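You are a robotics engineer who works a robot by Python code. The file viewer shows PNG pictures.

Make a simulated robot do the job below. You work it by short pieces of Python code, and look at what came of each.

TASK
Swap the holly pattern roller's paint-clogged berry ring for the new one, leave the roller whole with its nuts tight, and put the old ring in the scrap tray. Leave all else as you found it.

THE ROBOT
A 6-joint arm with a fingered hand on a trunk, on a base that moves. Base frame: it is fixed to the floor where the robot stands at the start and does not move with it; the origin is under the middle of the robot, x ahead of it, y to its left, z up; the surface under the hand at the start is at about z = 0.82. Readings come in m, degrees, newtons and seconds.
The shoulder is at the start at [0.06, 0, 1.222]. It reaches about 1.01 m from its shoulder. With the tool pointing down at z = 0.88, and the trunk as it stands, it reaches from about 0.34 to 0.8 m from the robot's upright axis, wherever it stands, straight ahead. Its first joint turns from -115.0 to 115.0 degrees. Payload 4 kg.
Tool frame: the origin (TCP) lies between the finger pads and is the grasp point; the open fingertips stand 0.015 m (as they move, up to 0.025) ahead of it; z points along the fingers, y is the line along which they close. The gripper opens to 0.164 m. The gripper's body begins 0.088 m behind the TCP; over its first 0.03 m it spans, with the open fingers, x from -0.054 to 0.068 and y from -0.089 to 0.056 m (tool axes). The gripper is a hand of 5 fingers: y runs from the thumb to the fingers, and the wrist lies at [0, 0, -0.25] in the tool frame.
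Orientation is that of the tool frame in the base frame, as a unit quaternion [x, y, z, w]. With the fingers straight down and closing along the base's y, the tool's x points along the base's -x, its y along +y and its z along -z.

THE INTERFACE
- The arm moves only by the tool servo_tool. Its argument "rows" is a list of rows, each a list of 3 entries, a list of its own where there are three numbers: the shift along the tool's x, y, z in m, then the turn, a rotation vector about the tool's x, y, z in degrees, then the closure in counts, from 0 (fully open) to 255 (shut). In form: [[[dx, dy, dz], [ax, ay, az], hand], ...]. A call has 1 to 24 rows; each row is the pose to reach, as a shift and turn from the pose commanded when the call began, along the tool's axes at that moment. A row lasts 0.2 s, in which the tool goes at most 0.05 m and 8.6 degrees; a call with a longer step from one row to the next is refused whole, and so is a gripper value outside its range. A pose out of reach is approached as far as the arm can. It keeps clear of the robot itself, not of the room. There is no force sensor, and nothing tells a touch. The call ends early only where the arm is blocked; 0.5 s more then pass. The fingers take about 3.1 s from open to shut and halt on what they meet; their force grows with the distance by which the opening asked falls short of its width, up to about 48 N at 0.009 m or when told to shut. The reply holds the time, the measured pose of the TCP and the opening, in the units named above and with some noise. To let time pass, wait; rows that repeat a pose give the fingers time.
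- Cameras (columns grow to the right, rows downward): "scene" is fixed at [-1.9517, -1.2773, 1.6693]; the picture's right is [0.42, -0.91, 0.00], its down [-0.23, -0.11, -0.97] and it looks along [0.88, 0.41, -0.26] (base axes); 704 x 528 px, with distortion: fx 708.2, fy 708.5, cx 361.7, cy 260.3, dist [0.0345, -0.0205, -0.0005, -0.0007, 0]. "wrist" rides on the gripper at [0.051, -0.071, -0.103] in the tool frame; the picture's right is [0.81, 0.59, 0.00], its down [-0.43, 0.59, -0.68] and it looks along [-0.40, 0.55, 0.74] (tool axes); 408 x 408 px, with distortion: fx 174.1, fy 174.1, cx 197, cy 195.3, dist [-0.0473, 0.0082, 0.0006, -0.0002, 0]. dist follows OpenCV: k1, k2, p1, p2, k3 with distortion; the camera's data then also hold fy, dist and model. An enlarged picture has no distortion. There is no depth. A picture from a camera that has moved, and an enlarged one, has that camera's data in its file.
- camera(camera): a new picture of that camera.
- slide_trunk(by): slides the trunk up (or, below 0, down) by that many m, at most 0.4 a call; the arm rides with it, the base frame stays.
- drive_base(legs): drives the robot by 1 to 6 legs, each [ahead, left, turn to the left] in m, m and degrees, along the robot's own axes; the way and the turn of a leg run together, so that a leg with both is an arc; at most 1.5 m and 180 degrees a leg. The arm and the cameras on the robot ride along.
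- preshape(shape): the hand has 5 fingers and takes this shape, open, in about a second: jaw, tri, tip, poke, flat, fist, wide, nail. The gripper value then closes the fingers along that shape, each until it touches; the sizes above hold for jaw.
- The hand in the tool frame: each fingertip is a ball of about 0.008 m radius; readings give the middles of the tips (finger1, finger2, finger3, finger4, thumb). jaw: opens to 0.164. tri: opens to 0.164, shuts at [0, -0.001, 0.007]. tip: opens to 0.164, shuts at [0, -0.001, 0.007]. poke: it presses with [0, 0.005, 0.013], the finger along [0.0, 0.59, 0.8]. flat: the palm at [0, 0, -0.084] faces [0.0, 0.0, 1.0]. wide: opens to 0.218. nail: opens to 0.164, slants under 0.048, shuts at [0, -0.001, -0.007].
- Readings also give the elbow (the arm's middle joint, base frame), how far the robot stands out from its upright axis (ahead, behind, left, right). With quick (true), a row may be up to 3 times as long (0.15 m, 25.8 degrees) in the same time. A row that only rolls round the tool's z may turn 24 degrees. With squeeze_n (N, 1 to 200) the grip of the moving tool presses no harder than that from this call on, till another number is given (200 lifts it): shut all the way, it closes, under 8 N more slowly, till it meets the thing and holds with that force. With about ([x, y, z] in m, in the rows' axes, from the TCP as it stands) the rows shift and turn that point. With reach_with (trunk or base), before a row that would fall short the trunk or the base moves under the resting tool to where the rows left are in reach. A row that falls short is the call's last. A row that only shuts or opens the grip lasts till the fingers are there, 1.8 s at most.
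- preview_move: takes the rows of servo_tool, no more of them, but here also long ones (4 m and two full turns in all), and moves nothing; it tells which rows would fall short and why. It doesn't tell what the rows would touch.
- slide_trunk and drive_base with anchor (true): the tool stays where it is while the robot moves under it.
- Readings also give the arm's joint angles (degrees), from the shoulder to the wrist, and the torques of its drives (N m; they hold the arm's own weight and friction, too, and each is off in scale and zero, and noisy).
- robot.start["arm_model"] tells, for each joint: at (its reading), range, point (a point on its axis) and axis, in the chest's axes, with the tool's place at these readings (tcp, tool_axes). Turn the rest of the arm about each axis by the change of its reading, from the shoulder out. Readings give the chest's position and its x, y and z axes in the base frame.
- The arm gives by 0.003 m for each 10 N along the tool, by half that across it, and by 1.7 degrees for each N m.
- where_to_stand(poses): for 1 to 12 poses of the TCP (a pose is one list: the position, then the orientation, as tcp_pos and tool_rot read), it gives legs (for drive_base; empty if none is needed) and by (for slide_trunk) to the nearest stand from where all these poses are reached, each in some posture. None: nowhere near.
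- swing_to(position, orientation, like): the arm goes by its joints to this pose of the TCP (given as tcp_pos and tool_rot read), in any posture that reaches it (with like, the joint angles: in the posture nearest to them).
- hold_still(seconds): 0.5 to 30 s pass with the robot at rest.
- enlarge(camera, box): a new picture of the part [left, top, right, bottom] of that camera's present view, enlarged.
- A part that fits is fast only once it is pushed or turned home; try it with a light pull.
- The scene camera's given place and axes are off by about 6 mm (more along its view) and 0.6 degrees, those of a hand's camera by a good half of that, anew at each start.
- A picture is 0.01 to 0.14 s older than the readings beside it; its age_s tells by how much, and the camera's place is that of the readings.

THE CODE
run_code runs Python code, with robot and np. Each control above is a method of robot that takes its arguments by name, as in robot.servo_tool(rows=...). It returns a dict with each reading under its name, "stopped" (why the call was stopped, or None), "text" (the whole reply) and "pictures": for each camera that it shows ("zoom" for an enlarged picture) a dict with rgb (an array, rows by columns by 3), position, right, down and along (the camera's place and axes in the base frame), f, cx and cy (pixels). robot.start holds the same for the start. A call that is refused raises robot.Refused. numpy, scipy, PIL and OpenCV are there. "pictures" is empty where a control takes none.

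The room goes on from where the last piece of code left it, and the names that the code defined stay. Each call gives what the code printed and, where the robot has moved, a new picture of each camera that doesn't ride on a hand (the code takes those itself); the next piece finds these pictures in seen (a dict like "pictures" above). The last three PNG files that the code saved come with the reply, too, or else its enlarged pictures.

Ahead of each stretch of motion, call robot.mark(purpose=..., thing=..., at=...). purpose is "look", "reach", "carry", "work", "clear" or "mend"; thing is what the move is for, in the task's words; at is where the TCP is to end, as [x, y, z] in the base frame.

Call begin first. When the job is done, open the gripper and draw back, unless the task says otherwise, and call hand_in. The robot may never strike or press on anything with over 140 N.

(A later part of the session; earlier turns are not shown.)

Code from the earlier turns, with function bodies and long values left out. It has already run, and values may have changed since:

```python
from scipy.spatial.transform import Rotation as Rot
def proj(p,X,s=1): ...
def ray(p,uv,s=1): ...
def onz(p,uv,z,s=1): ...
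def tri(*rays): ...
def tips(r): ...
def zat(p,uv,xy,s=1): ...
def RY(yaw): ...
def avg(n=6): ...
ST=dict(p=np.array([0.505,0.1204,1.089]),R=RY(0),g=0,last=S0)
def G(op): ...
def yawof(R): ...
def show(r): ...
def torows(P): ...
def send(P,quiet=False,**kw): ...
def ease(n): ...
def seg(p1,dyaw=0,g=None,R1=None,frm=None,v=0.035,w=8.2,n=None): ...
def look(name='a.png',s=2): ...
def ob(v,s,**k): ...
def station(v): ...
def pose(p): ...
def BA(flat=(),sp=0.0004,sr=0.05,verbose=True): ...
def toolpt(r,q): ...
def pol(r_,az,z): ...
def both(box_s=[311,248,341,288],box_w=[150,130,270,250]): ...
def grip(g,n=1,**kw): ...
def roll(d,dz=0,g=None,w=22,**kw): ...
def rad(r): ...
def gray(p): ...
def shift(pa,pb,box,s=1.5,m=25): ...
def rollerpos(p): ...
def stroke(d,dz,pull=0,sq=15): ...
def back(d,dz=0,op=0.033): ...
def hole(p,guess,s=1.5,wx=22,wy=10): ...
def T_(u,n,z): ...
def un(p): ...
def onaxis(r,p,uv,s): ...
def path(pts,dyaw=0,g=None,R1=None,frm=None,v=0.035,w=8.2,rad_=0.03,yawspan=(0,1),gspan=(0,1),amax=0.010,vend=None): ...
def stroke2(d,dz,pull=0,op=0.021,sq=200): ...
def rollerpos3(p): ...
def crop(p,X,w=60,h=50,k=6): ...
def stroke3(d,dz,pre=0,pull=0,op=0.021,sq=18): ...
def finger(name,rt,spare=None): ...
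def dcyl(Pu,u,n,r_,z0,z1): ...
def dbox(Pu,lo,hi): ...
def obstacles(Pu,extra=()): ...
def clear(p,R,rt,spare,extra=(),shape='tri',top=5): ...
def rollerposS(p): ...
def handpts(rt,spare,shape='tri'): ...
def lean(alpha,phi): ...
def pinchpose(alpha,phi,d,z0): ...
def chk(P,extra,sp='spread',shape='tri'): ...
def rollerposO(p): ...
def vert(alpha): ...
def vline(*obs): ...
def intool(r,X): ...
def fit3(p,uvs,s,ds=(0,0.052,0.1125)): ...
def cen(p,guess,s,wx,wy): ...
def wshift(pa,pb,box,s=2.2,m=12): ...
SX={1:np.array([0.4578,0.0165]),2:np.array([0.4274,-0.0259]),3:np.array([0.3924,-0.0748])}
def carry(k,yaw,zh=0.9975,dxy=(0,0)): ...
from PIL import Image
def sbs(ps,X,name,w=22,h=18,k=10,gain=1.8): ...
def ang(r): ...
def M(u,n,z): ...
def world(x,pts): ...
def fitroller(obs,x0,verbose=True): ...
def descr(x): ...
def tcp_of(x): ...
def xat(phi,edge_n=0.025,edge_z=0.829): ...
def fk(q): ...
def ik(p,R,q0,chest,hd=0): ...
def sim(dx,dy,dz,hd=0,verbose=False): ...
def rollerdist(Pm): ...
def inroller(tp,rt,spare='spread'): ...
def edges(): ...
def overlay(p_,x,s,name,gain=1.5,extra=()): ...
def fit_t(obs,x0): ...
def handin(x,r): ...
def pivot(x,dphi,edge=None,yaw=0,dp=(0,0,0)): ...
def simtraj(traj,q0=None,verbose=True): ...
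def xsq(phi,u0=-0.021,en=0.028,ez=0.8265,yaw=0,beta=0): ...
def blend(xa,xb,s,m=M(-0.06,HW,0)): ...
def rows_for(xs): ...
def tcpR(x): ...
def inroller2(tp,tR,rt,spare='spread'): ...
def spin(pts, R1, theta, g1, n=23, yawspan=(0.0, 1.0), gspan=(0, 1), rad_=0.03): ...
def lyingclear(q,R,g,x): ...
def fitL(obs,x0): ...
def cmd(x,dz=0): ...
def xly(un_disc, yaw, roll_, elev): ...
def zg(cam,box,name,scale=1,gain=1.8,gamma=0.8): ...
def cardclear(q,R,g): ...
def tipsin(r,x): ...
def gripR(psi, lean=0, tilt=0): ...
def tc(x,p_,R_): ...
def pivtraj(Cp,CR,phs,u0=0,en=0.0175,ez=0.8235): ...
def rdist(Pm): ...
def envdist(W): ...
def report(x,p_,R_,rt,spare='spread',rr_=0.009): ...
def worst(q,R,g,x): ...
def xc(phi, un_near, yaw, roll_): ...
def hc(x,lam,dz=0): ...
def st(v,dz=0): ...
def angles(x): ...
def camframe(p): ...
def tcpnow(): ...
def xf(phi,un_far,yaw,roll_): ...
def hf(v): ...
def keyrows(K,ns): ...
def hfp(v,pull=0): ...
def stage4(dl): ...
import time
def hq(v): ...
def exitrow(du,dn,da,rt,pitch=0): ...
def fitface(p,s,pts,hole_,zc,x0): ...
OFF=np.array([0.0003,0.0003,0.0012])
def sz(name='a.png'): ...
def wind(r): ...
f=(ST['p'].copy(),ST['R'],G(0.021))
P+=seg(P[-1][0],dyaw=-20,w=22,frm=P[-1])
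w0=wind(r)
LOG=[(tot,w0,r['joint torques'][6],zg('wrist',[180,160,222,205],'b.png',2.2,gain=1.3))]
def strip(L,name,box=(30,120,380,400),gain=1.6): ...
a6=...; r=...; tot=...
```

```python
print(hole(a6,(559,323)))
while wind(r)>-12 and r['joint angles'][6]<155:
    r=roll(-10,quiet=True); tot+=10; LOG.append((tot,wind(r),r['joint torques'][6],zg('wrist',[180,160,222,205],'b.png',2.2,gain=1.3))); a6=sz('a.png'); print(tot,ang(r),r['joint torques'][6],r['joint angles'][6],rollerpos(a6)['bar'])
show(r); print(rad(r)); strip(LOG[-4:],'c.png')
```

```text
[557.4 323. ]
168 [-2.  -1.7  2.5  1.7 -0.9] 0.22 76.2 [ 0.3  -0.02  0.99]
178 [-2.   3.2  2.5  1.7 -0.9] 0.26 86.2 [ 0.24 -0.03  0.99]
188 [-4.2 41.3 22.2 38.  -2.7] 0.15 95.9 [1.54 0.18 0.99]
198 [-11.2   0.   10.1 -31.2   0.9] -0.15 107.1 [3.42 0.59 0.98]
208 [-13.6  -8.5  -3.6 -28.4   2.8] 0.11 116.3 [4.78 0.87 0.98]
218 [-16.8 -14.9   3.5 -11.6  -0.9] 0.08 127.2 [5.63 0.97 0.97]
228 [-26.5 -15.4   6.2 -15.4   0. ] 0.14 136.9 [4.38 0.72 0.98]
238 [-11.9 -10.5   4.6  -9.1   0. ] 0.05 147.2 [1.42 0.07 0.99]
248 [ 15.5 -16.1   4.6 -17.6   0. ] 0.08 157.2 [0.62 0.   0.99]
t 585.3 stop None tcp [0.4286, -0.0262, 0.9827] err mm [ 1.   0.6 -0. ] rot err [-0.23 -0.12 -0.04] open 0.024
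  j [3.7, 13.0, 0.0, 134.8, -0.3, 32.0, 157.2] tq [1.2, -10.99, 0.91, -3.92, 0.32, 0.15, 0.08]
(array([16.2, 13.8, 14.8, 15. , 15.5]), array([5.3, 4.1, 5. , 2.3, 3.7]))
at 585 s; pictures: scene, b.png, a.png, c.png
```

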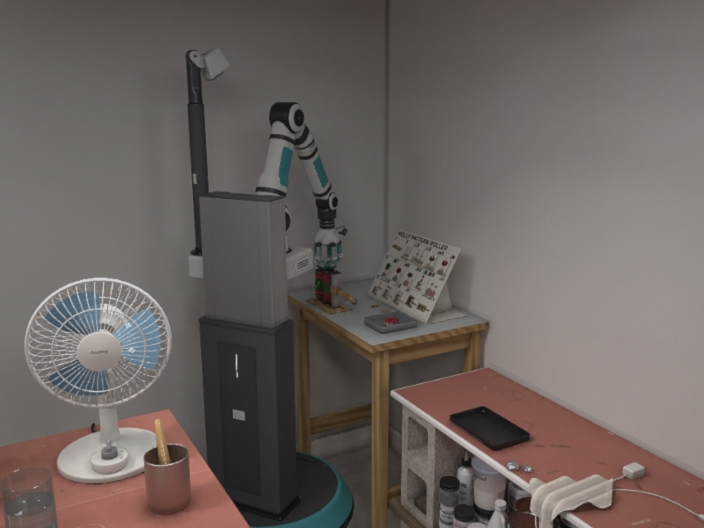

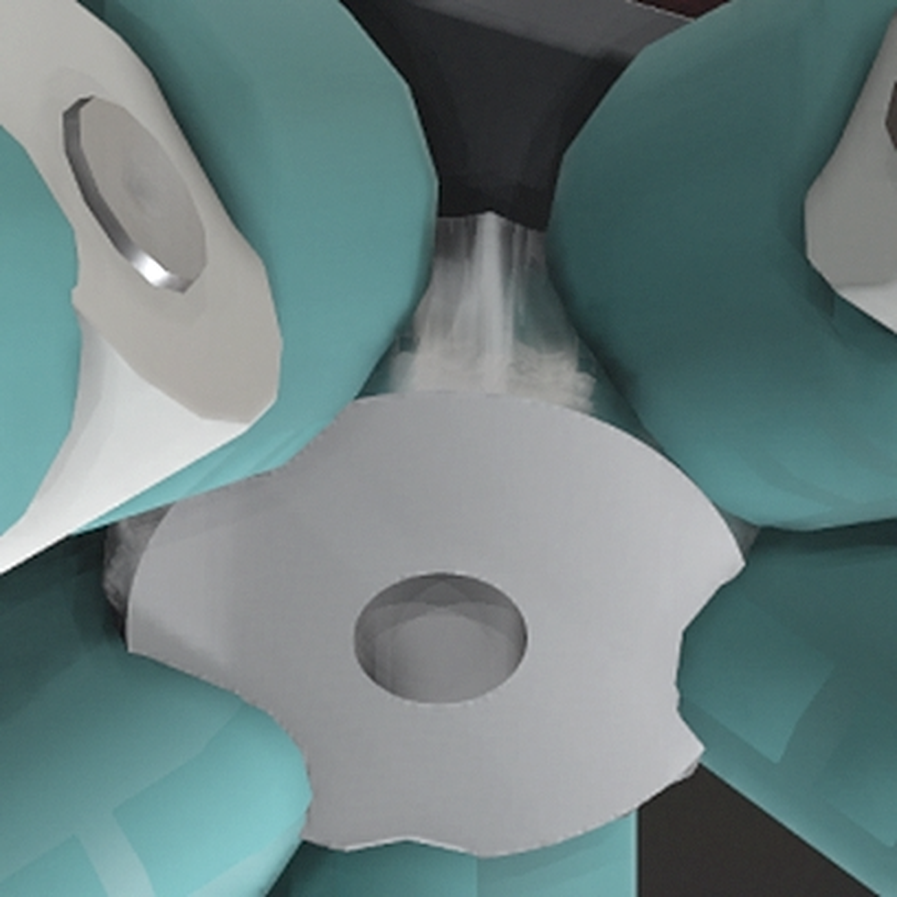

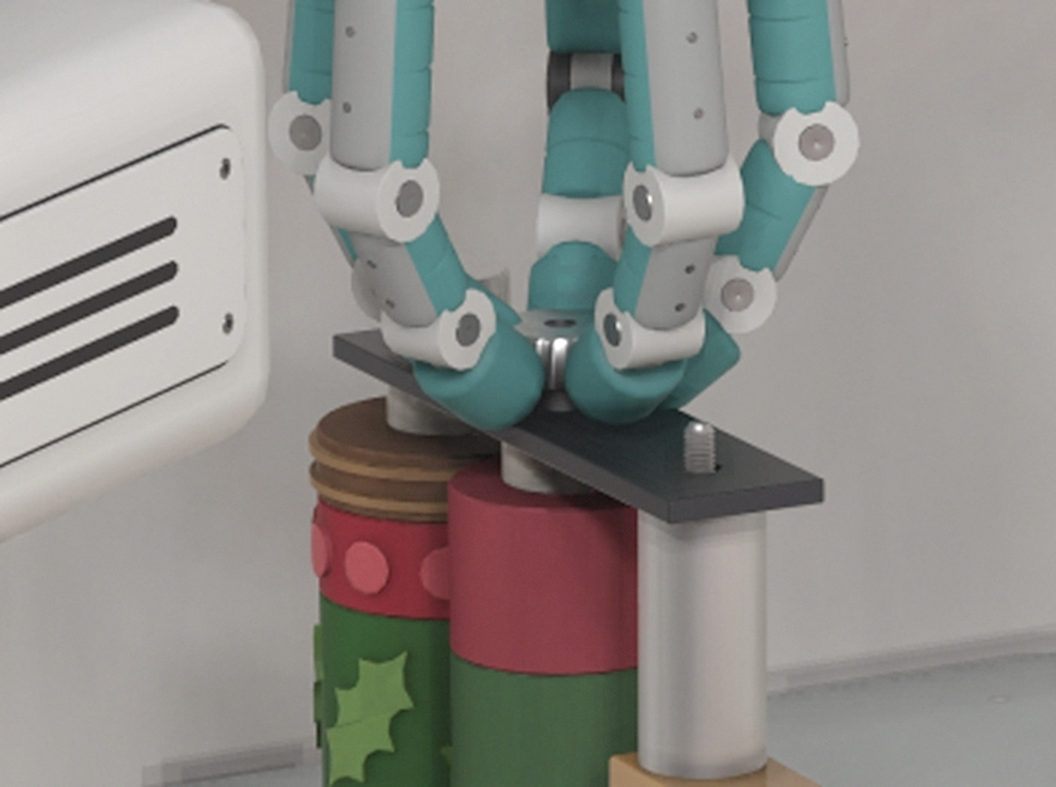

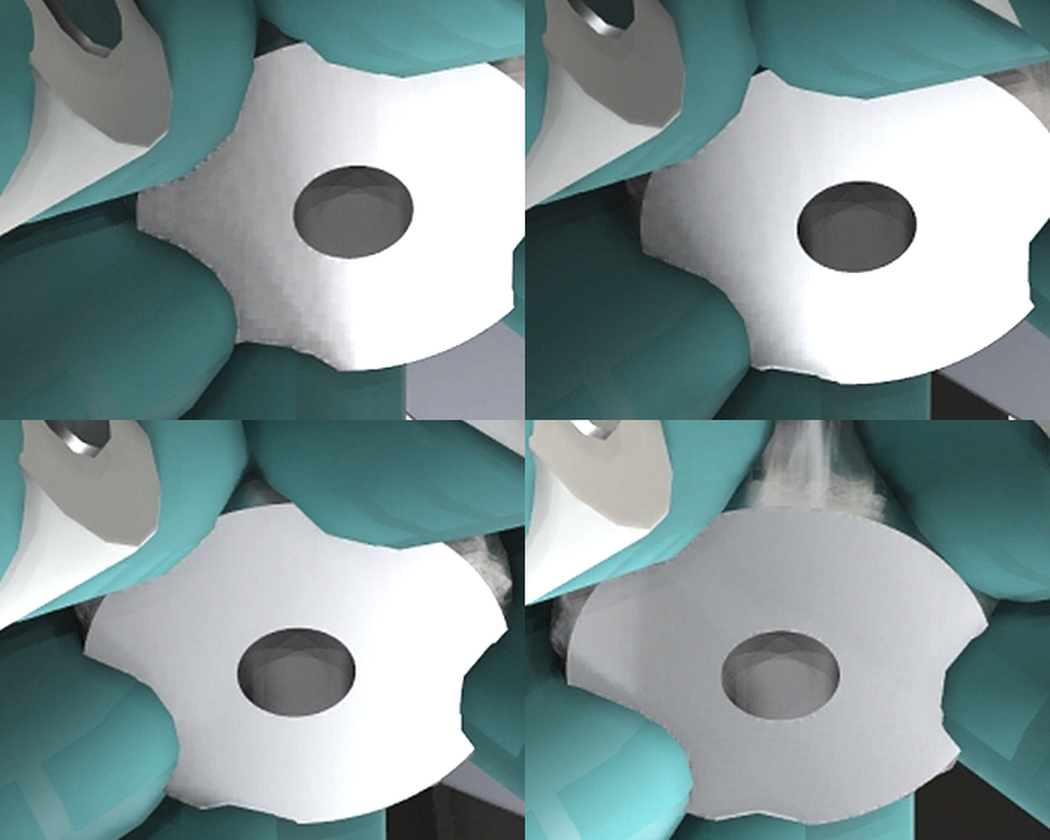

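```python
robot.mark(purpose='clear',thing='thumb nut',at=[0.4286,-0.0262,1.02])
r=send([(ST['p'],ST['R'],G(0.033))]); print(rad(r),ang(r))
time.sleep(0.5); a7=sz('a.png'); print(rollerpos(a7)); b=zg('wrist',[150,130,270,250],'b.png',2.2,gain=1.3)
```

```text
t 586.8 stop None tcp [0.428, -0.0253, 0.9821] err mm [ 0.4  1.5 -0.6] rot err [-0.32 -0.05 -0.04] open 0.0339
  j [3.6, 13.0, 0.0, 134.8, -0.4, 32.1, 157.5] tq [0.47, -12.45, 0.95, -4.46, 0.17, -0.2, -0.02]
(array([20.5, 19.1, 21.4, 19.1, 21.4]), array([5.4, 4.1, 5. , 2.6, 4.5])) [  9.9 -10.7   5.2 -17.4   0.3]
{'pat': array([0.55, 0.37, 0.8 ]), 'bar': array([0.86, 0.03, 0.99])}
at 587 s; pictures: scene, a.png, b.png
```

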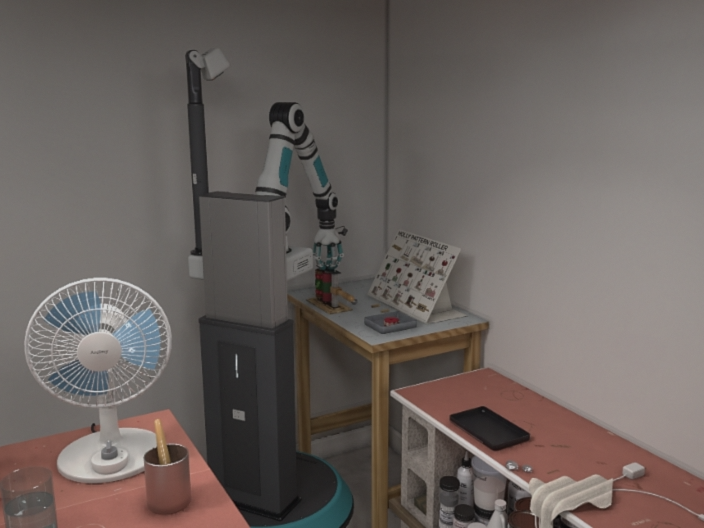

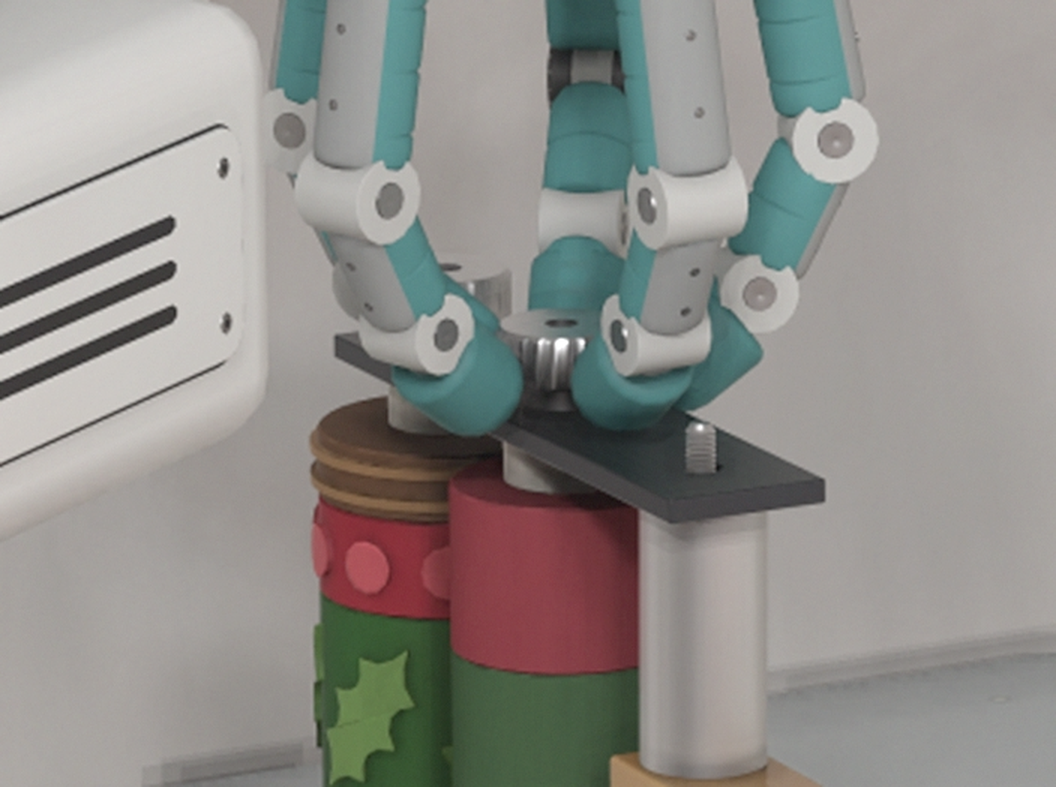

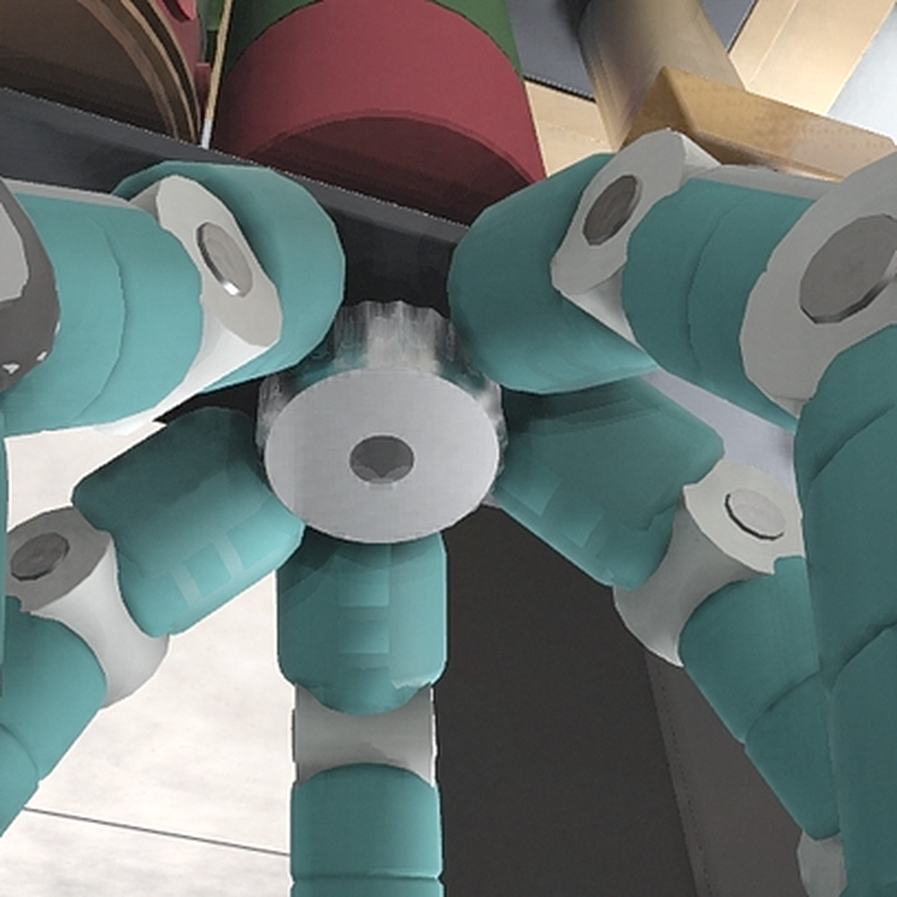

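```python
r=send([(ST['p'],ST['R'],G(0.037)),(ST['p']+[0,0,0.002],ST['R'],G(0.037)),(ST['p']+[0,0,0.005],ST['R'],G(0.037))]); print(rad(r),ang(r))
n3=np.r_[T_(-0.0895,0.0971,0)[:2],0.8347]; hv=n3+[0,0,0.022]-np.array([0.0005,0.0003,0.0005])
if rad(r)[0].min()>22.5:
    P=path([ST['p']+[0,0,0.035],np.r_[hv[:2],1.025],hv],dyaw=78,g=G(0.040),v=0.03,rad_=0.04,amax=0.008,yawspan=(0.1,0.9),gspan=(0.2,0.8),vend=(0.012,0.008))
    EXR=[('bar',lambda Pu:dbox(Pu,[-0.13,-0.017,0.962],[0.02,0.017,0.9675])),('n1',lambda Pu:dcyl(Pu,0,0,0.0135,0.9675,0.9845)),('n2',lambda Pu:dcyl(Pu,-0.052,0,0.0135,0.9675,0.9845)),('pat',lambda Pu:dcyl(Pu,0,0,0.0265,0.83,0.952))]
    c_=chk(P[3:],EXR,shape='jaw'); print(len(P),c_)
    if c_[0][0][0]>4:
        robot.mark(purpose='reach',thing='thumb nut',at=[float(n3[0]),float(n3[1]),0.836])
        r=send(P); print(rad(r),ang(r))
a7=sz('a.png'); print(rollerpos(a7),hole(a7,(444,267)),hole(a7,(560,323))); b=zg('wrist',[150,130,270,250],'b.png',2.2,gain=1.3)
```

```text
t 587.9 stop None tcp [0.4271, -0.0279, 0.9867] err mm [-0.5 -1.1 -1. ] rot err [-0.16 -0.03 -0.04] open 0.0393
  j [3.7, 12.3, 0.0, 134.8, -0.3, 32.7, 157.4] tq [0.39, -12.05, 0.78, -5.93, 0.14, 0.0, -0.07]
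(array([26.5, 26. , 25.4, 26.3, 29.7]), array([6.8, 7.4, 6.1, 6.6, 7.3])) [ 1.3  0.7 -1.1  0.4 -0.2]
16 [((14.2, 'f4', 'bar'), 7), ((19.2, 'f4', 'bar'), 6), ((19.2, 'f4', 'hblock'), 10), ((19.2, 'f4', 'hblock'), 11), ((19.2, 'f4', 'hblock'), 12)]
t 591.4 stop None tcp [0.4851, -0.113, 0.8569] err mm [0.6 0.4 0.7] rot err [-0.13  0.22 -0.12] open 0.0392
  j [14.6, 39.0, 0.0, 119.4, -0.2, 21.6, 68.4] tq [1.02, -19.79, 0.87, -3.54, 0.32, -0.15, -0.13]
(array([28.6, 27.4, 28.2, 28.1, 28.4]), array([7.1, 6.6, 5.3, 6.3, 7.5])) [-0.1 -2.3 -2.6 -1.7  0.2]
{'pat': array([0.55, 0.21, 0.81]), 'bar': array([-0.16,  0.04,  0.83])} [444.6 266.6] [560.7 322.1]
at 591 s; pictures: scene, a.png, b.png
```

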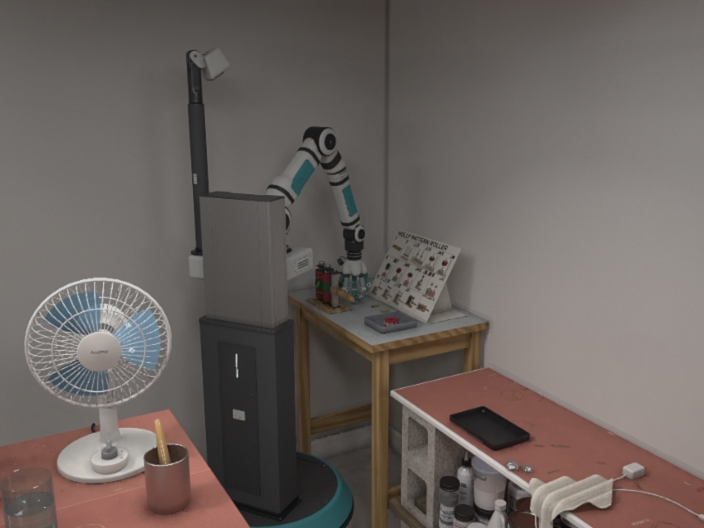

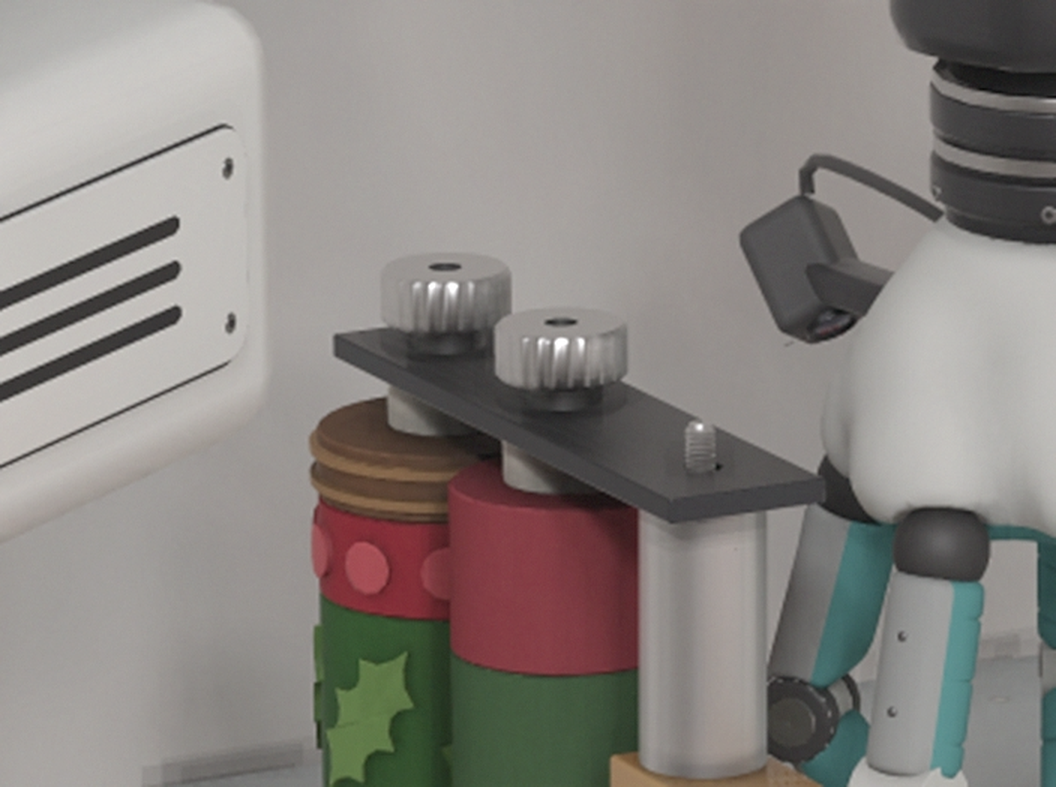

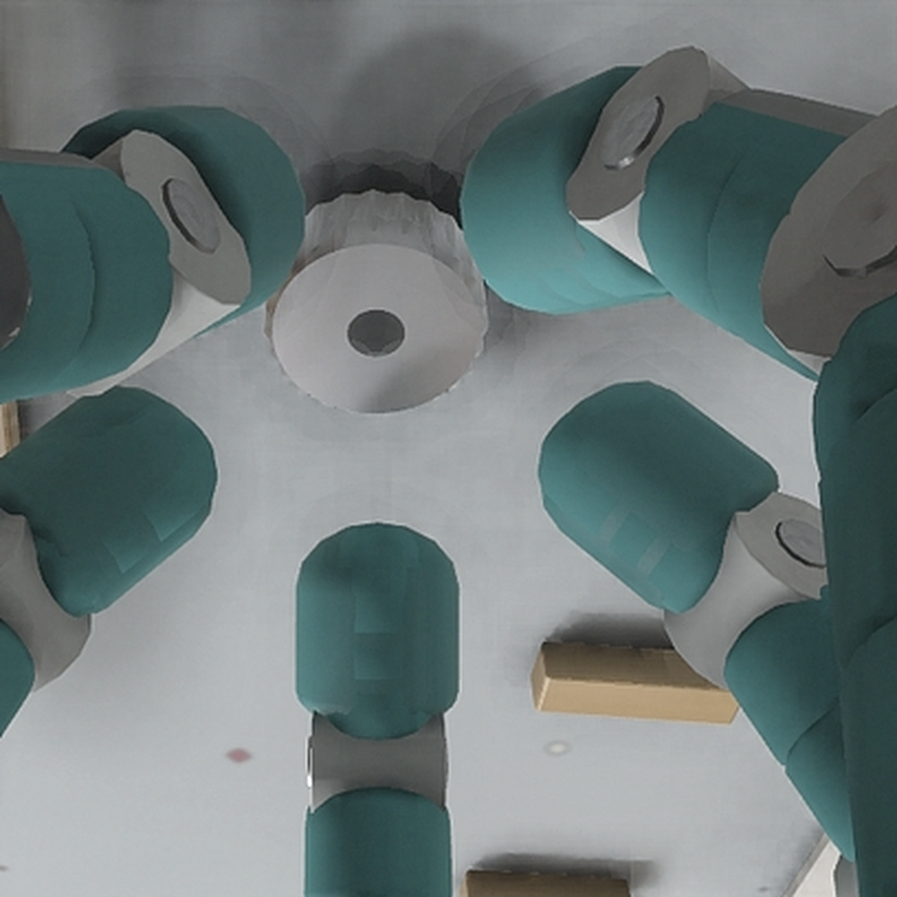

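```python
A_two=a7
nut=onz(b,(376,333),0.8347,2.2); t_=intool(r,nut); print(t_)
d=Rot.from_quat(r['tool_rot']).apply([(t_[0]-1.0)/1000,(t_[1]-0.8)/1000,0]); d[2]=-(t_[2]-1.8)/1000
P=seg(ST['p']+d,v=0.008); P+=[(P[-1][0],P[-1][1],G(0.021))]
r=send(P,squeeze_n=18); print(rad(r),ang(r)); b=zg('wrist',[150,130,270,250],'b.png',2.2,gain=1.3)
def carry3(k,theta,zh=0.9975):
    q=ST['p'].copy(); e=np.r_[SX[k]-OFF[:2],zh]
    pts=[q+[0,0,0.07],np.r_[q[:2]+(e[:2]-q[:2])*0.1,1.025],np.r_[e[:2],1.025],e]
    L1=path(pts[:1],v=0.03,amax=0.01)
    return pts,e
OFF=np.array([0.0010,0.0006,0.0012])
pts,e=carry3(3,0)
P=path(pts,dyaw=196,v=0.035,w=8.4,rad_=0.04,amax=0.008,yawspan=(0.2,0.93),vend=(0.012,0.007))
print(len(P),chk(P[3:-6],EXR,shape='jaw')[:3]); print([(round(q[2],3),round(yawof(R))) for q,R,g in P])
```

```text
[-0.8  0.7 22.2]
t 593.3 stop None tcp [0.4824, -0.1147, 0.8358] err mm [-0.3 -1.2 -0. ] rot err [-0.01  0.11 -0.12] open 0.0256
  j [14.9, 42.0, 0.0, 118.7, -0.1, 19.3, 68.0] tq [1.16, -18.56, 0.83, -2.68, 0.24, 0.17, -0.13]
(array([22.7, 22. , 22.1, 22.4, 20.1]), array([6.7, 7.1, 6.7, 6.8, 6.8])) [ 1.4 -1.8 -0.2  0.5  2. ]
31 [((11.4, 'th', 'bar'), 5), ((13.3, 'th', 'ink'), 3), ((13.5, 'th', 'bar'), 6)]
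[(np.float64(0.842), -173), (np.float64(0.856), -173), (np.float64(0.874), -173), (np.float64(0.886), -173), (np.float64(0.895), -171), (np.float64(0.904), -163), (np.float64(0.912), -154), (np.float64(0.921), -146), (np.float64(0.93), -138), (np.float64(0.939), -129), (np.float64(0.948), -121), (np.float64(0.957), -112), (np.float64(0.966), -104), (np.float64(0.974), -96), (np.float64(0.983), -87), (np.float64(0.992), -79), (np.float64(1.001), -71), (np.float64(1.009), -62), (np.float64(1.015), -54), (np.float64(1.02), -45), (np.float64(1.023), -37), (np.float64(1.025), -29), (np.float64(1.025), -20), (np.float64(1.025), -12), (np.float64(1.025), -3), (np.float64(1.024), 5), (np.float64(1.022), 13), (np.float64(1.018), 22), (np.float64(1.01), 23), (np.float64(1.003), 23), (np.float64(0.998), 23)]
at 593 s; pictures: scene, b.png
```

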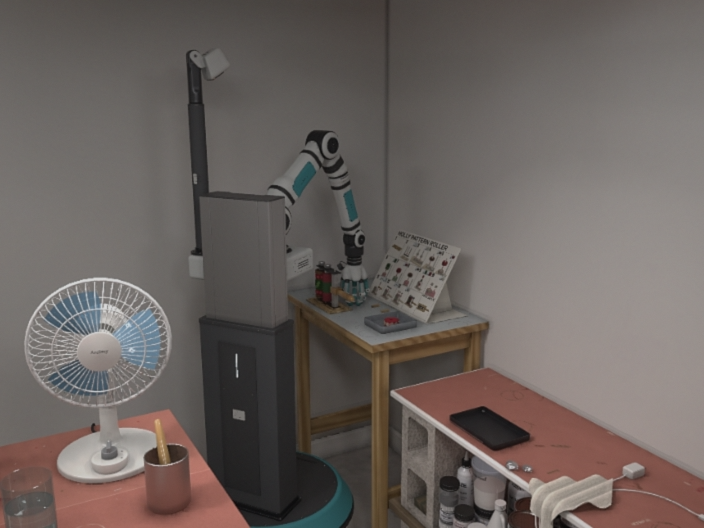

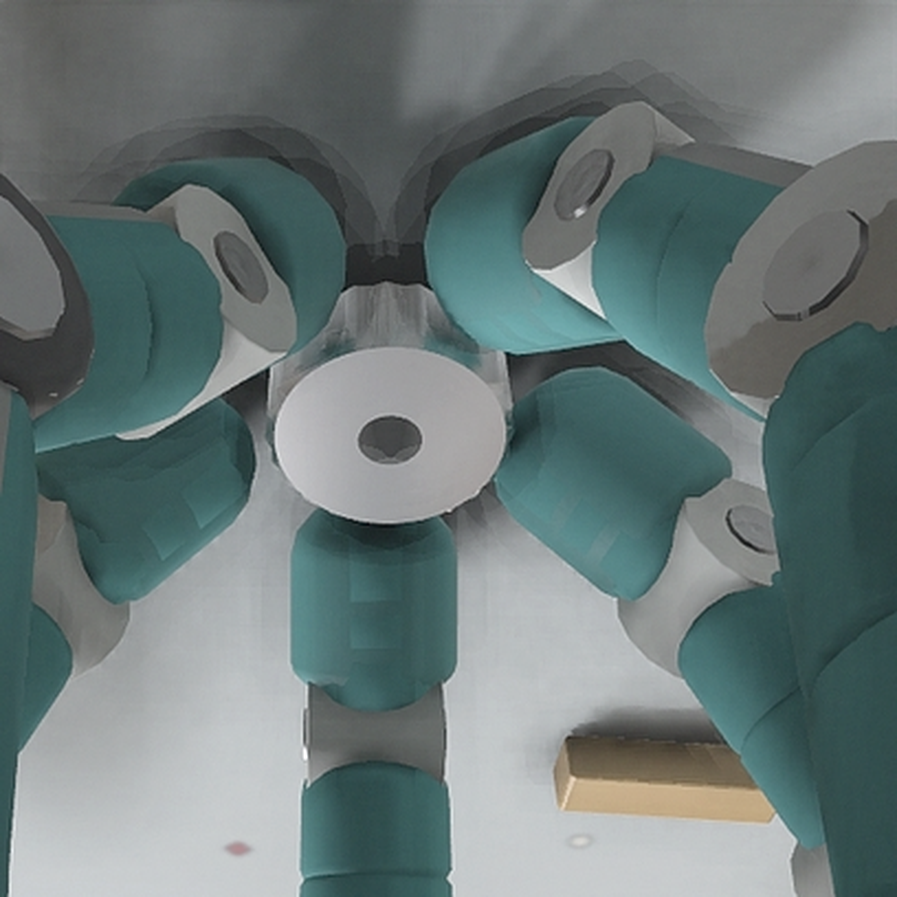

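```python
r=send([(ST['p'],ST['R'],ST['g'])]*3,squeeze_n=18); print(rad(r),ang(r))
b=zg('wrist',[150,130,270,250],'c.png',2.2,gain=1.3); ZG=r['tcp_pos'][2]
if rad(r)[0].mean()<19:
    robot.mark(purpose='carry',thing='thumb nut',at=[float(SX[3][0]),float(SX[3][1]),0.989])
    send(P[:21],quiet=True); r=send(P[21:]); print(rad(r))
    az=zg('scene',[326,260,338,272],'a.png',1.5,gain=1.8); bz=zg('wrist',[185,155,215,200],'b.png',2.2,gain=1.4)
```

```text
t 594.4 stop None tcp [0.4819, -0.1144, 0.8343] err mm [-0.8 -0.9 -1.5] rot err [-0.13  0.22 -0.23] open 0.0243
  j [14.8, 42.1, 0.0, 118.7, -0.3, 19.3, 68.2] tq [0.9, -19.66, 0.72, -3.45, 0.23, -0.08, -0.12]
(array([17. , 18.2, 17.7, 16.6, 18.2]), array([4.5, 5.3, 5. , 5.4, 6.6])) [ 0.9 -1.2  2.8  1.7 -0.3]
t 601.6 stop None tcp [0.3912, -0.0751, 0.9965] err mm [-0.2  0.3 -1. ] rot err [-0.14  0.09 -0.04] open 0.0246
  j [12.5, 7.3, 0.0, 139.4, -0.2, 33.4, -125.7] tq [0.56, -10.81, 0.55, -5.77, 0.1, -0.12, -0.11]
(array([17. , 18.2, 17.7, 16.6, 16.7]), array([4.5, 5.3, 5.8, 5.4, 4.2]))
at 602 s; pictures: scene, c.png, a.png, b.png
```

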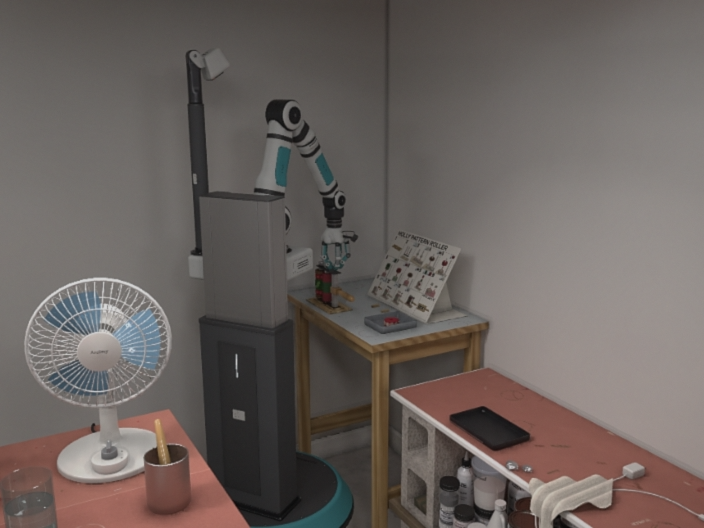

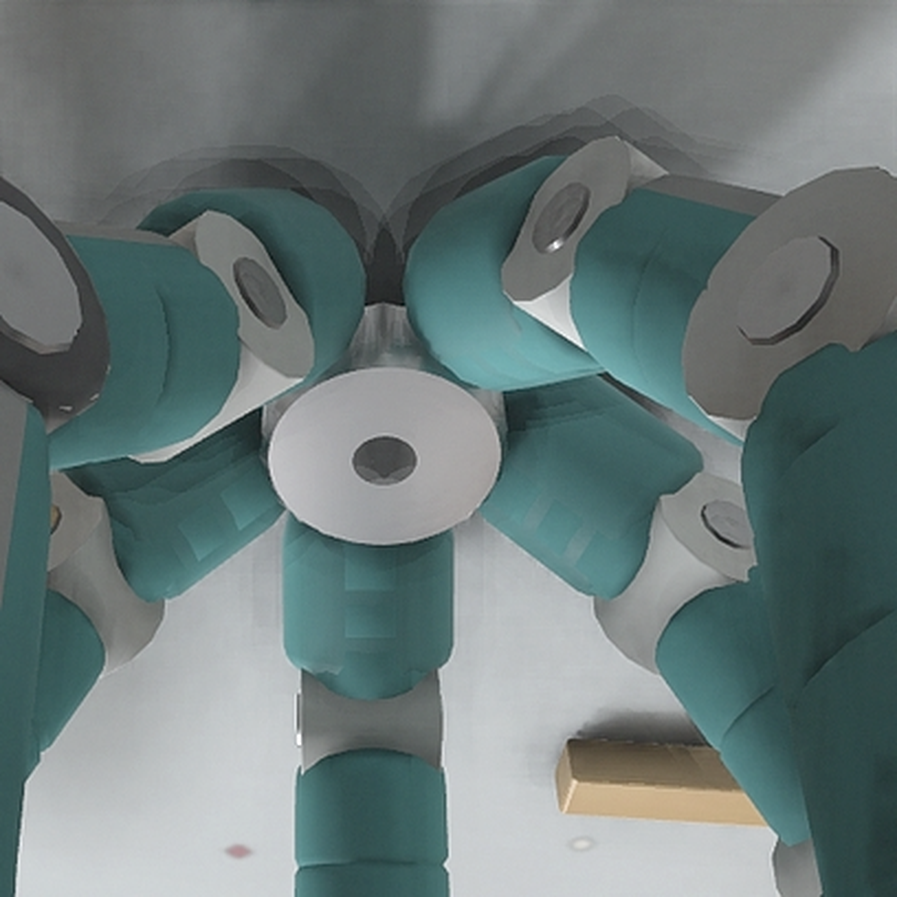

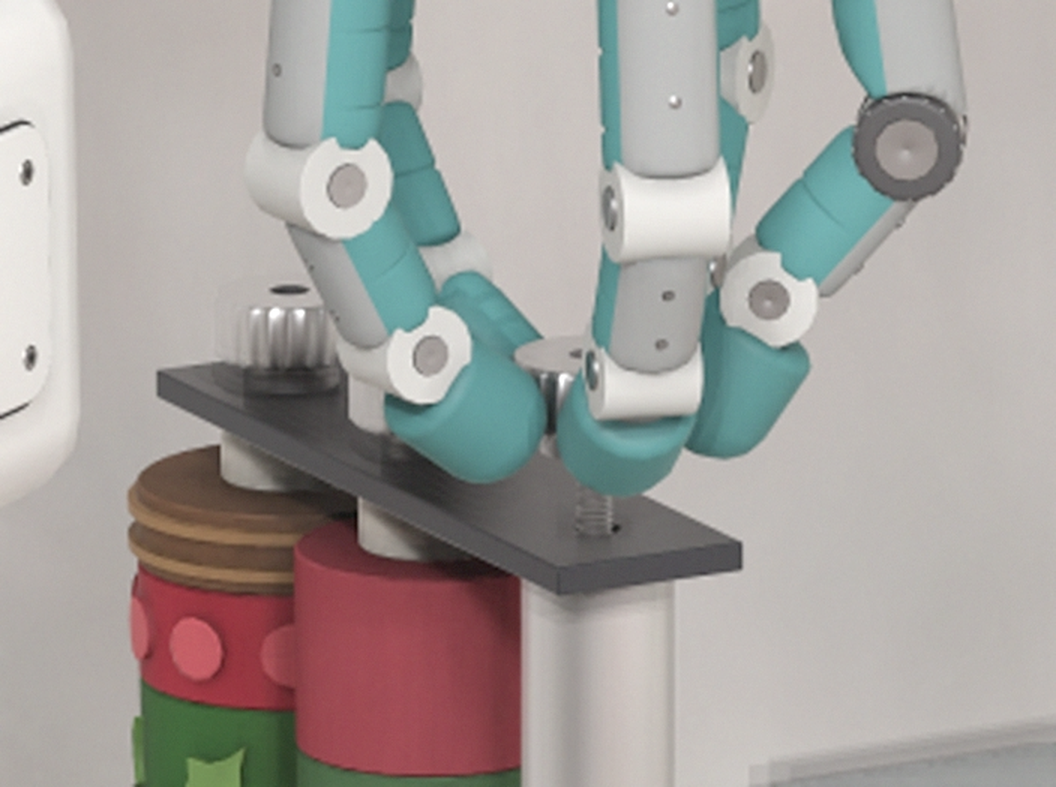

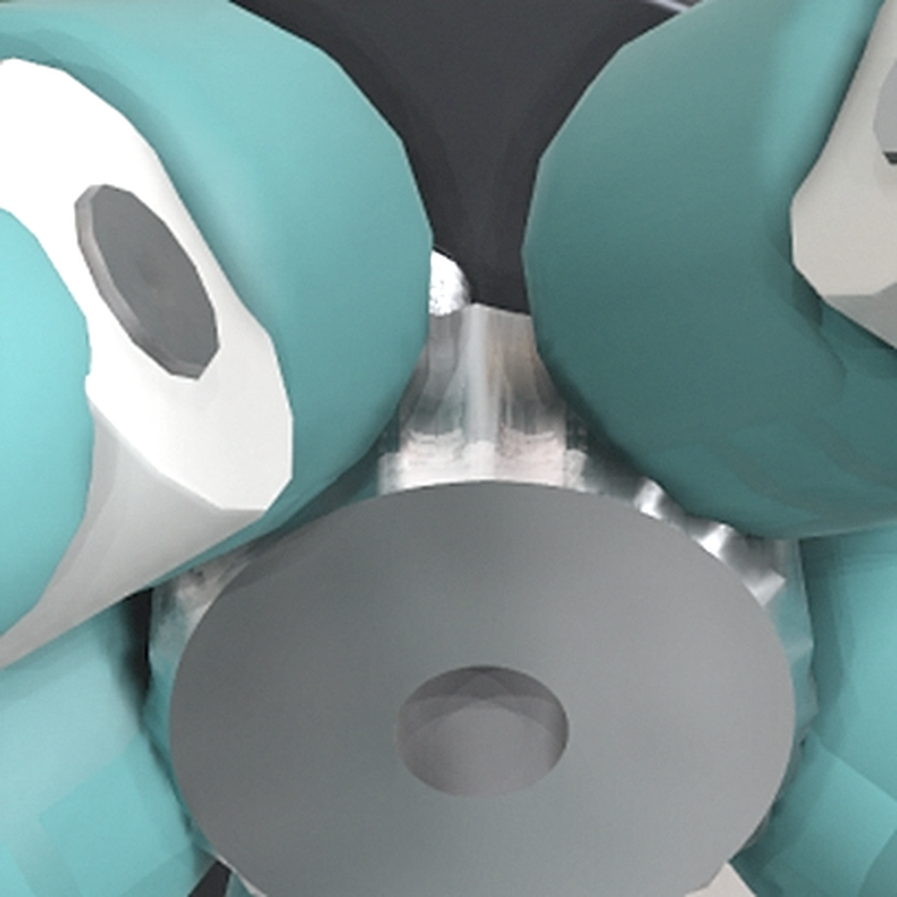

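```python
stud=vline((az,(593.5,510),1.5),(bz,(411,290),2.2)); nut=vline((az,(588.2,354),1.5),(bz,(483,731),2.2))
print(stud,nut,np.round((stud-nut)*1000,2))
Xn=tri(ray(az,(588.2,354),1.5),ray(bz,(483,731),2.2))[0]; print(np.round(Xn,4),r['tcp_pos'],ZG)
print(np.round((onz(bz,(411,290),0.9675,2.2)-onz(bz,(483,731),Xn[2],2.2))*1000,2))
```

```text
[ 0.3934 -0.0745] [ 0.3905 -0.0752] [2.84 0.75]
[ 0.3904 -0.0756  0.9982] [0.3912, -0.0751, 0.9965] 0.8343
[  2.55  -0.5  -30.68]
at 602 s; pictures: none, as the robot has not moved
```

```python
p1=ST['p']+[0.0026,0.0003,-0.0003]
r=send([((ST['p']+p1)/2,ST['R'],ST['g']),(p1,ST['R'],ST['g'])])
az=zg('scene',[326,260,338,272],'a.png',1.5,gain=1.8); bz=zg('wrist',[185,155,215,200],'b.png',2.2,gain=1.4)
```

```text
t 602.4 stop None tcp [0.3939, -0.0751, 0.997] err mm [-0.1  0.  -0.2] rot err [-0.14  0.09 -0.04] open 0.0246
  j [12.3, 7.6, 0.0, 139.1, -0.2, 33.4, -125.5] tq [0.61, -11.6, 0.56, -5.73, 0.13, 0.0, -0.05]
at 602 s; pictures: scene, a.png, b.png
```

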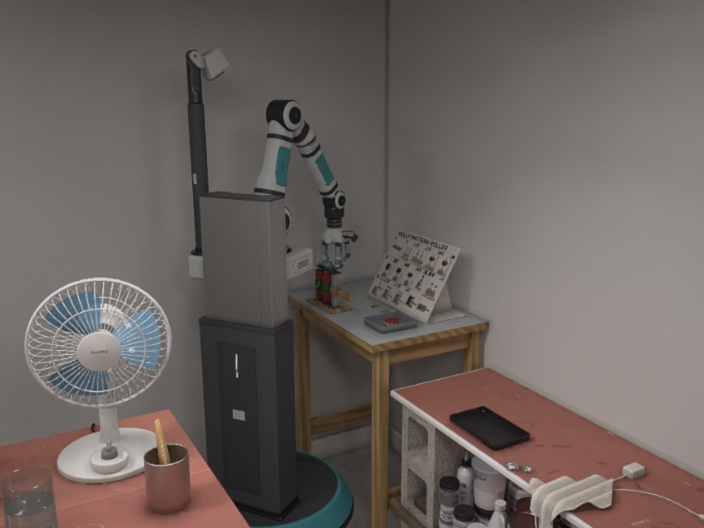

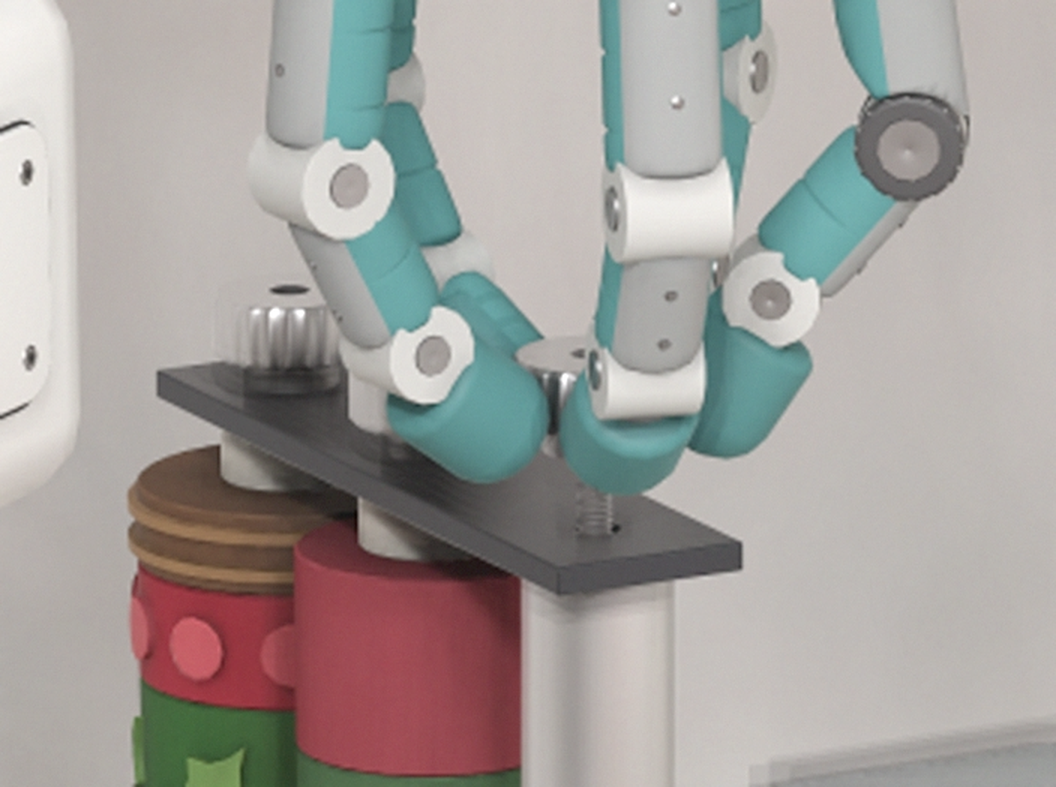

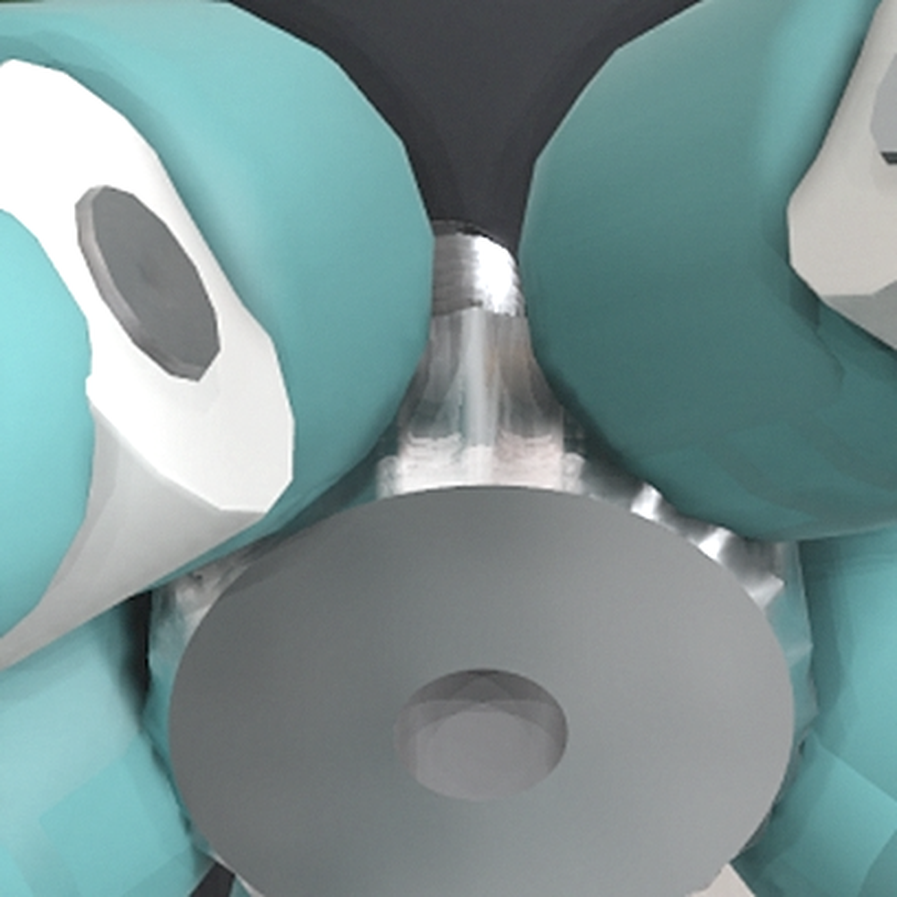

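```python
az=zg('scene',[326,260,338,272],'a.png',1.5,gain=1.6)
bz=zg('wrist',[185,155,215,200],'b.png',2.2,gain=1.4)
cz=sz('c.png')
s_=vline((az,(593.5,510),1.5),(bz,(460,275),2.2)); n_=vline((az,(590.5,354),1.5),(bz,(481,735),2.2))
print(s_,n_,(s_-n_)*1000)
```

```text
[ 0.3933 -0.0745] [ 0.3931 -0.0743] [ 0.234  -0.1626]
at 602 s; pictures: a.png, b.png, c.png
```

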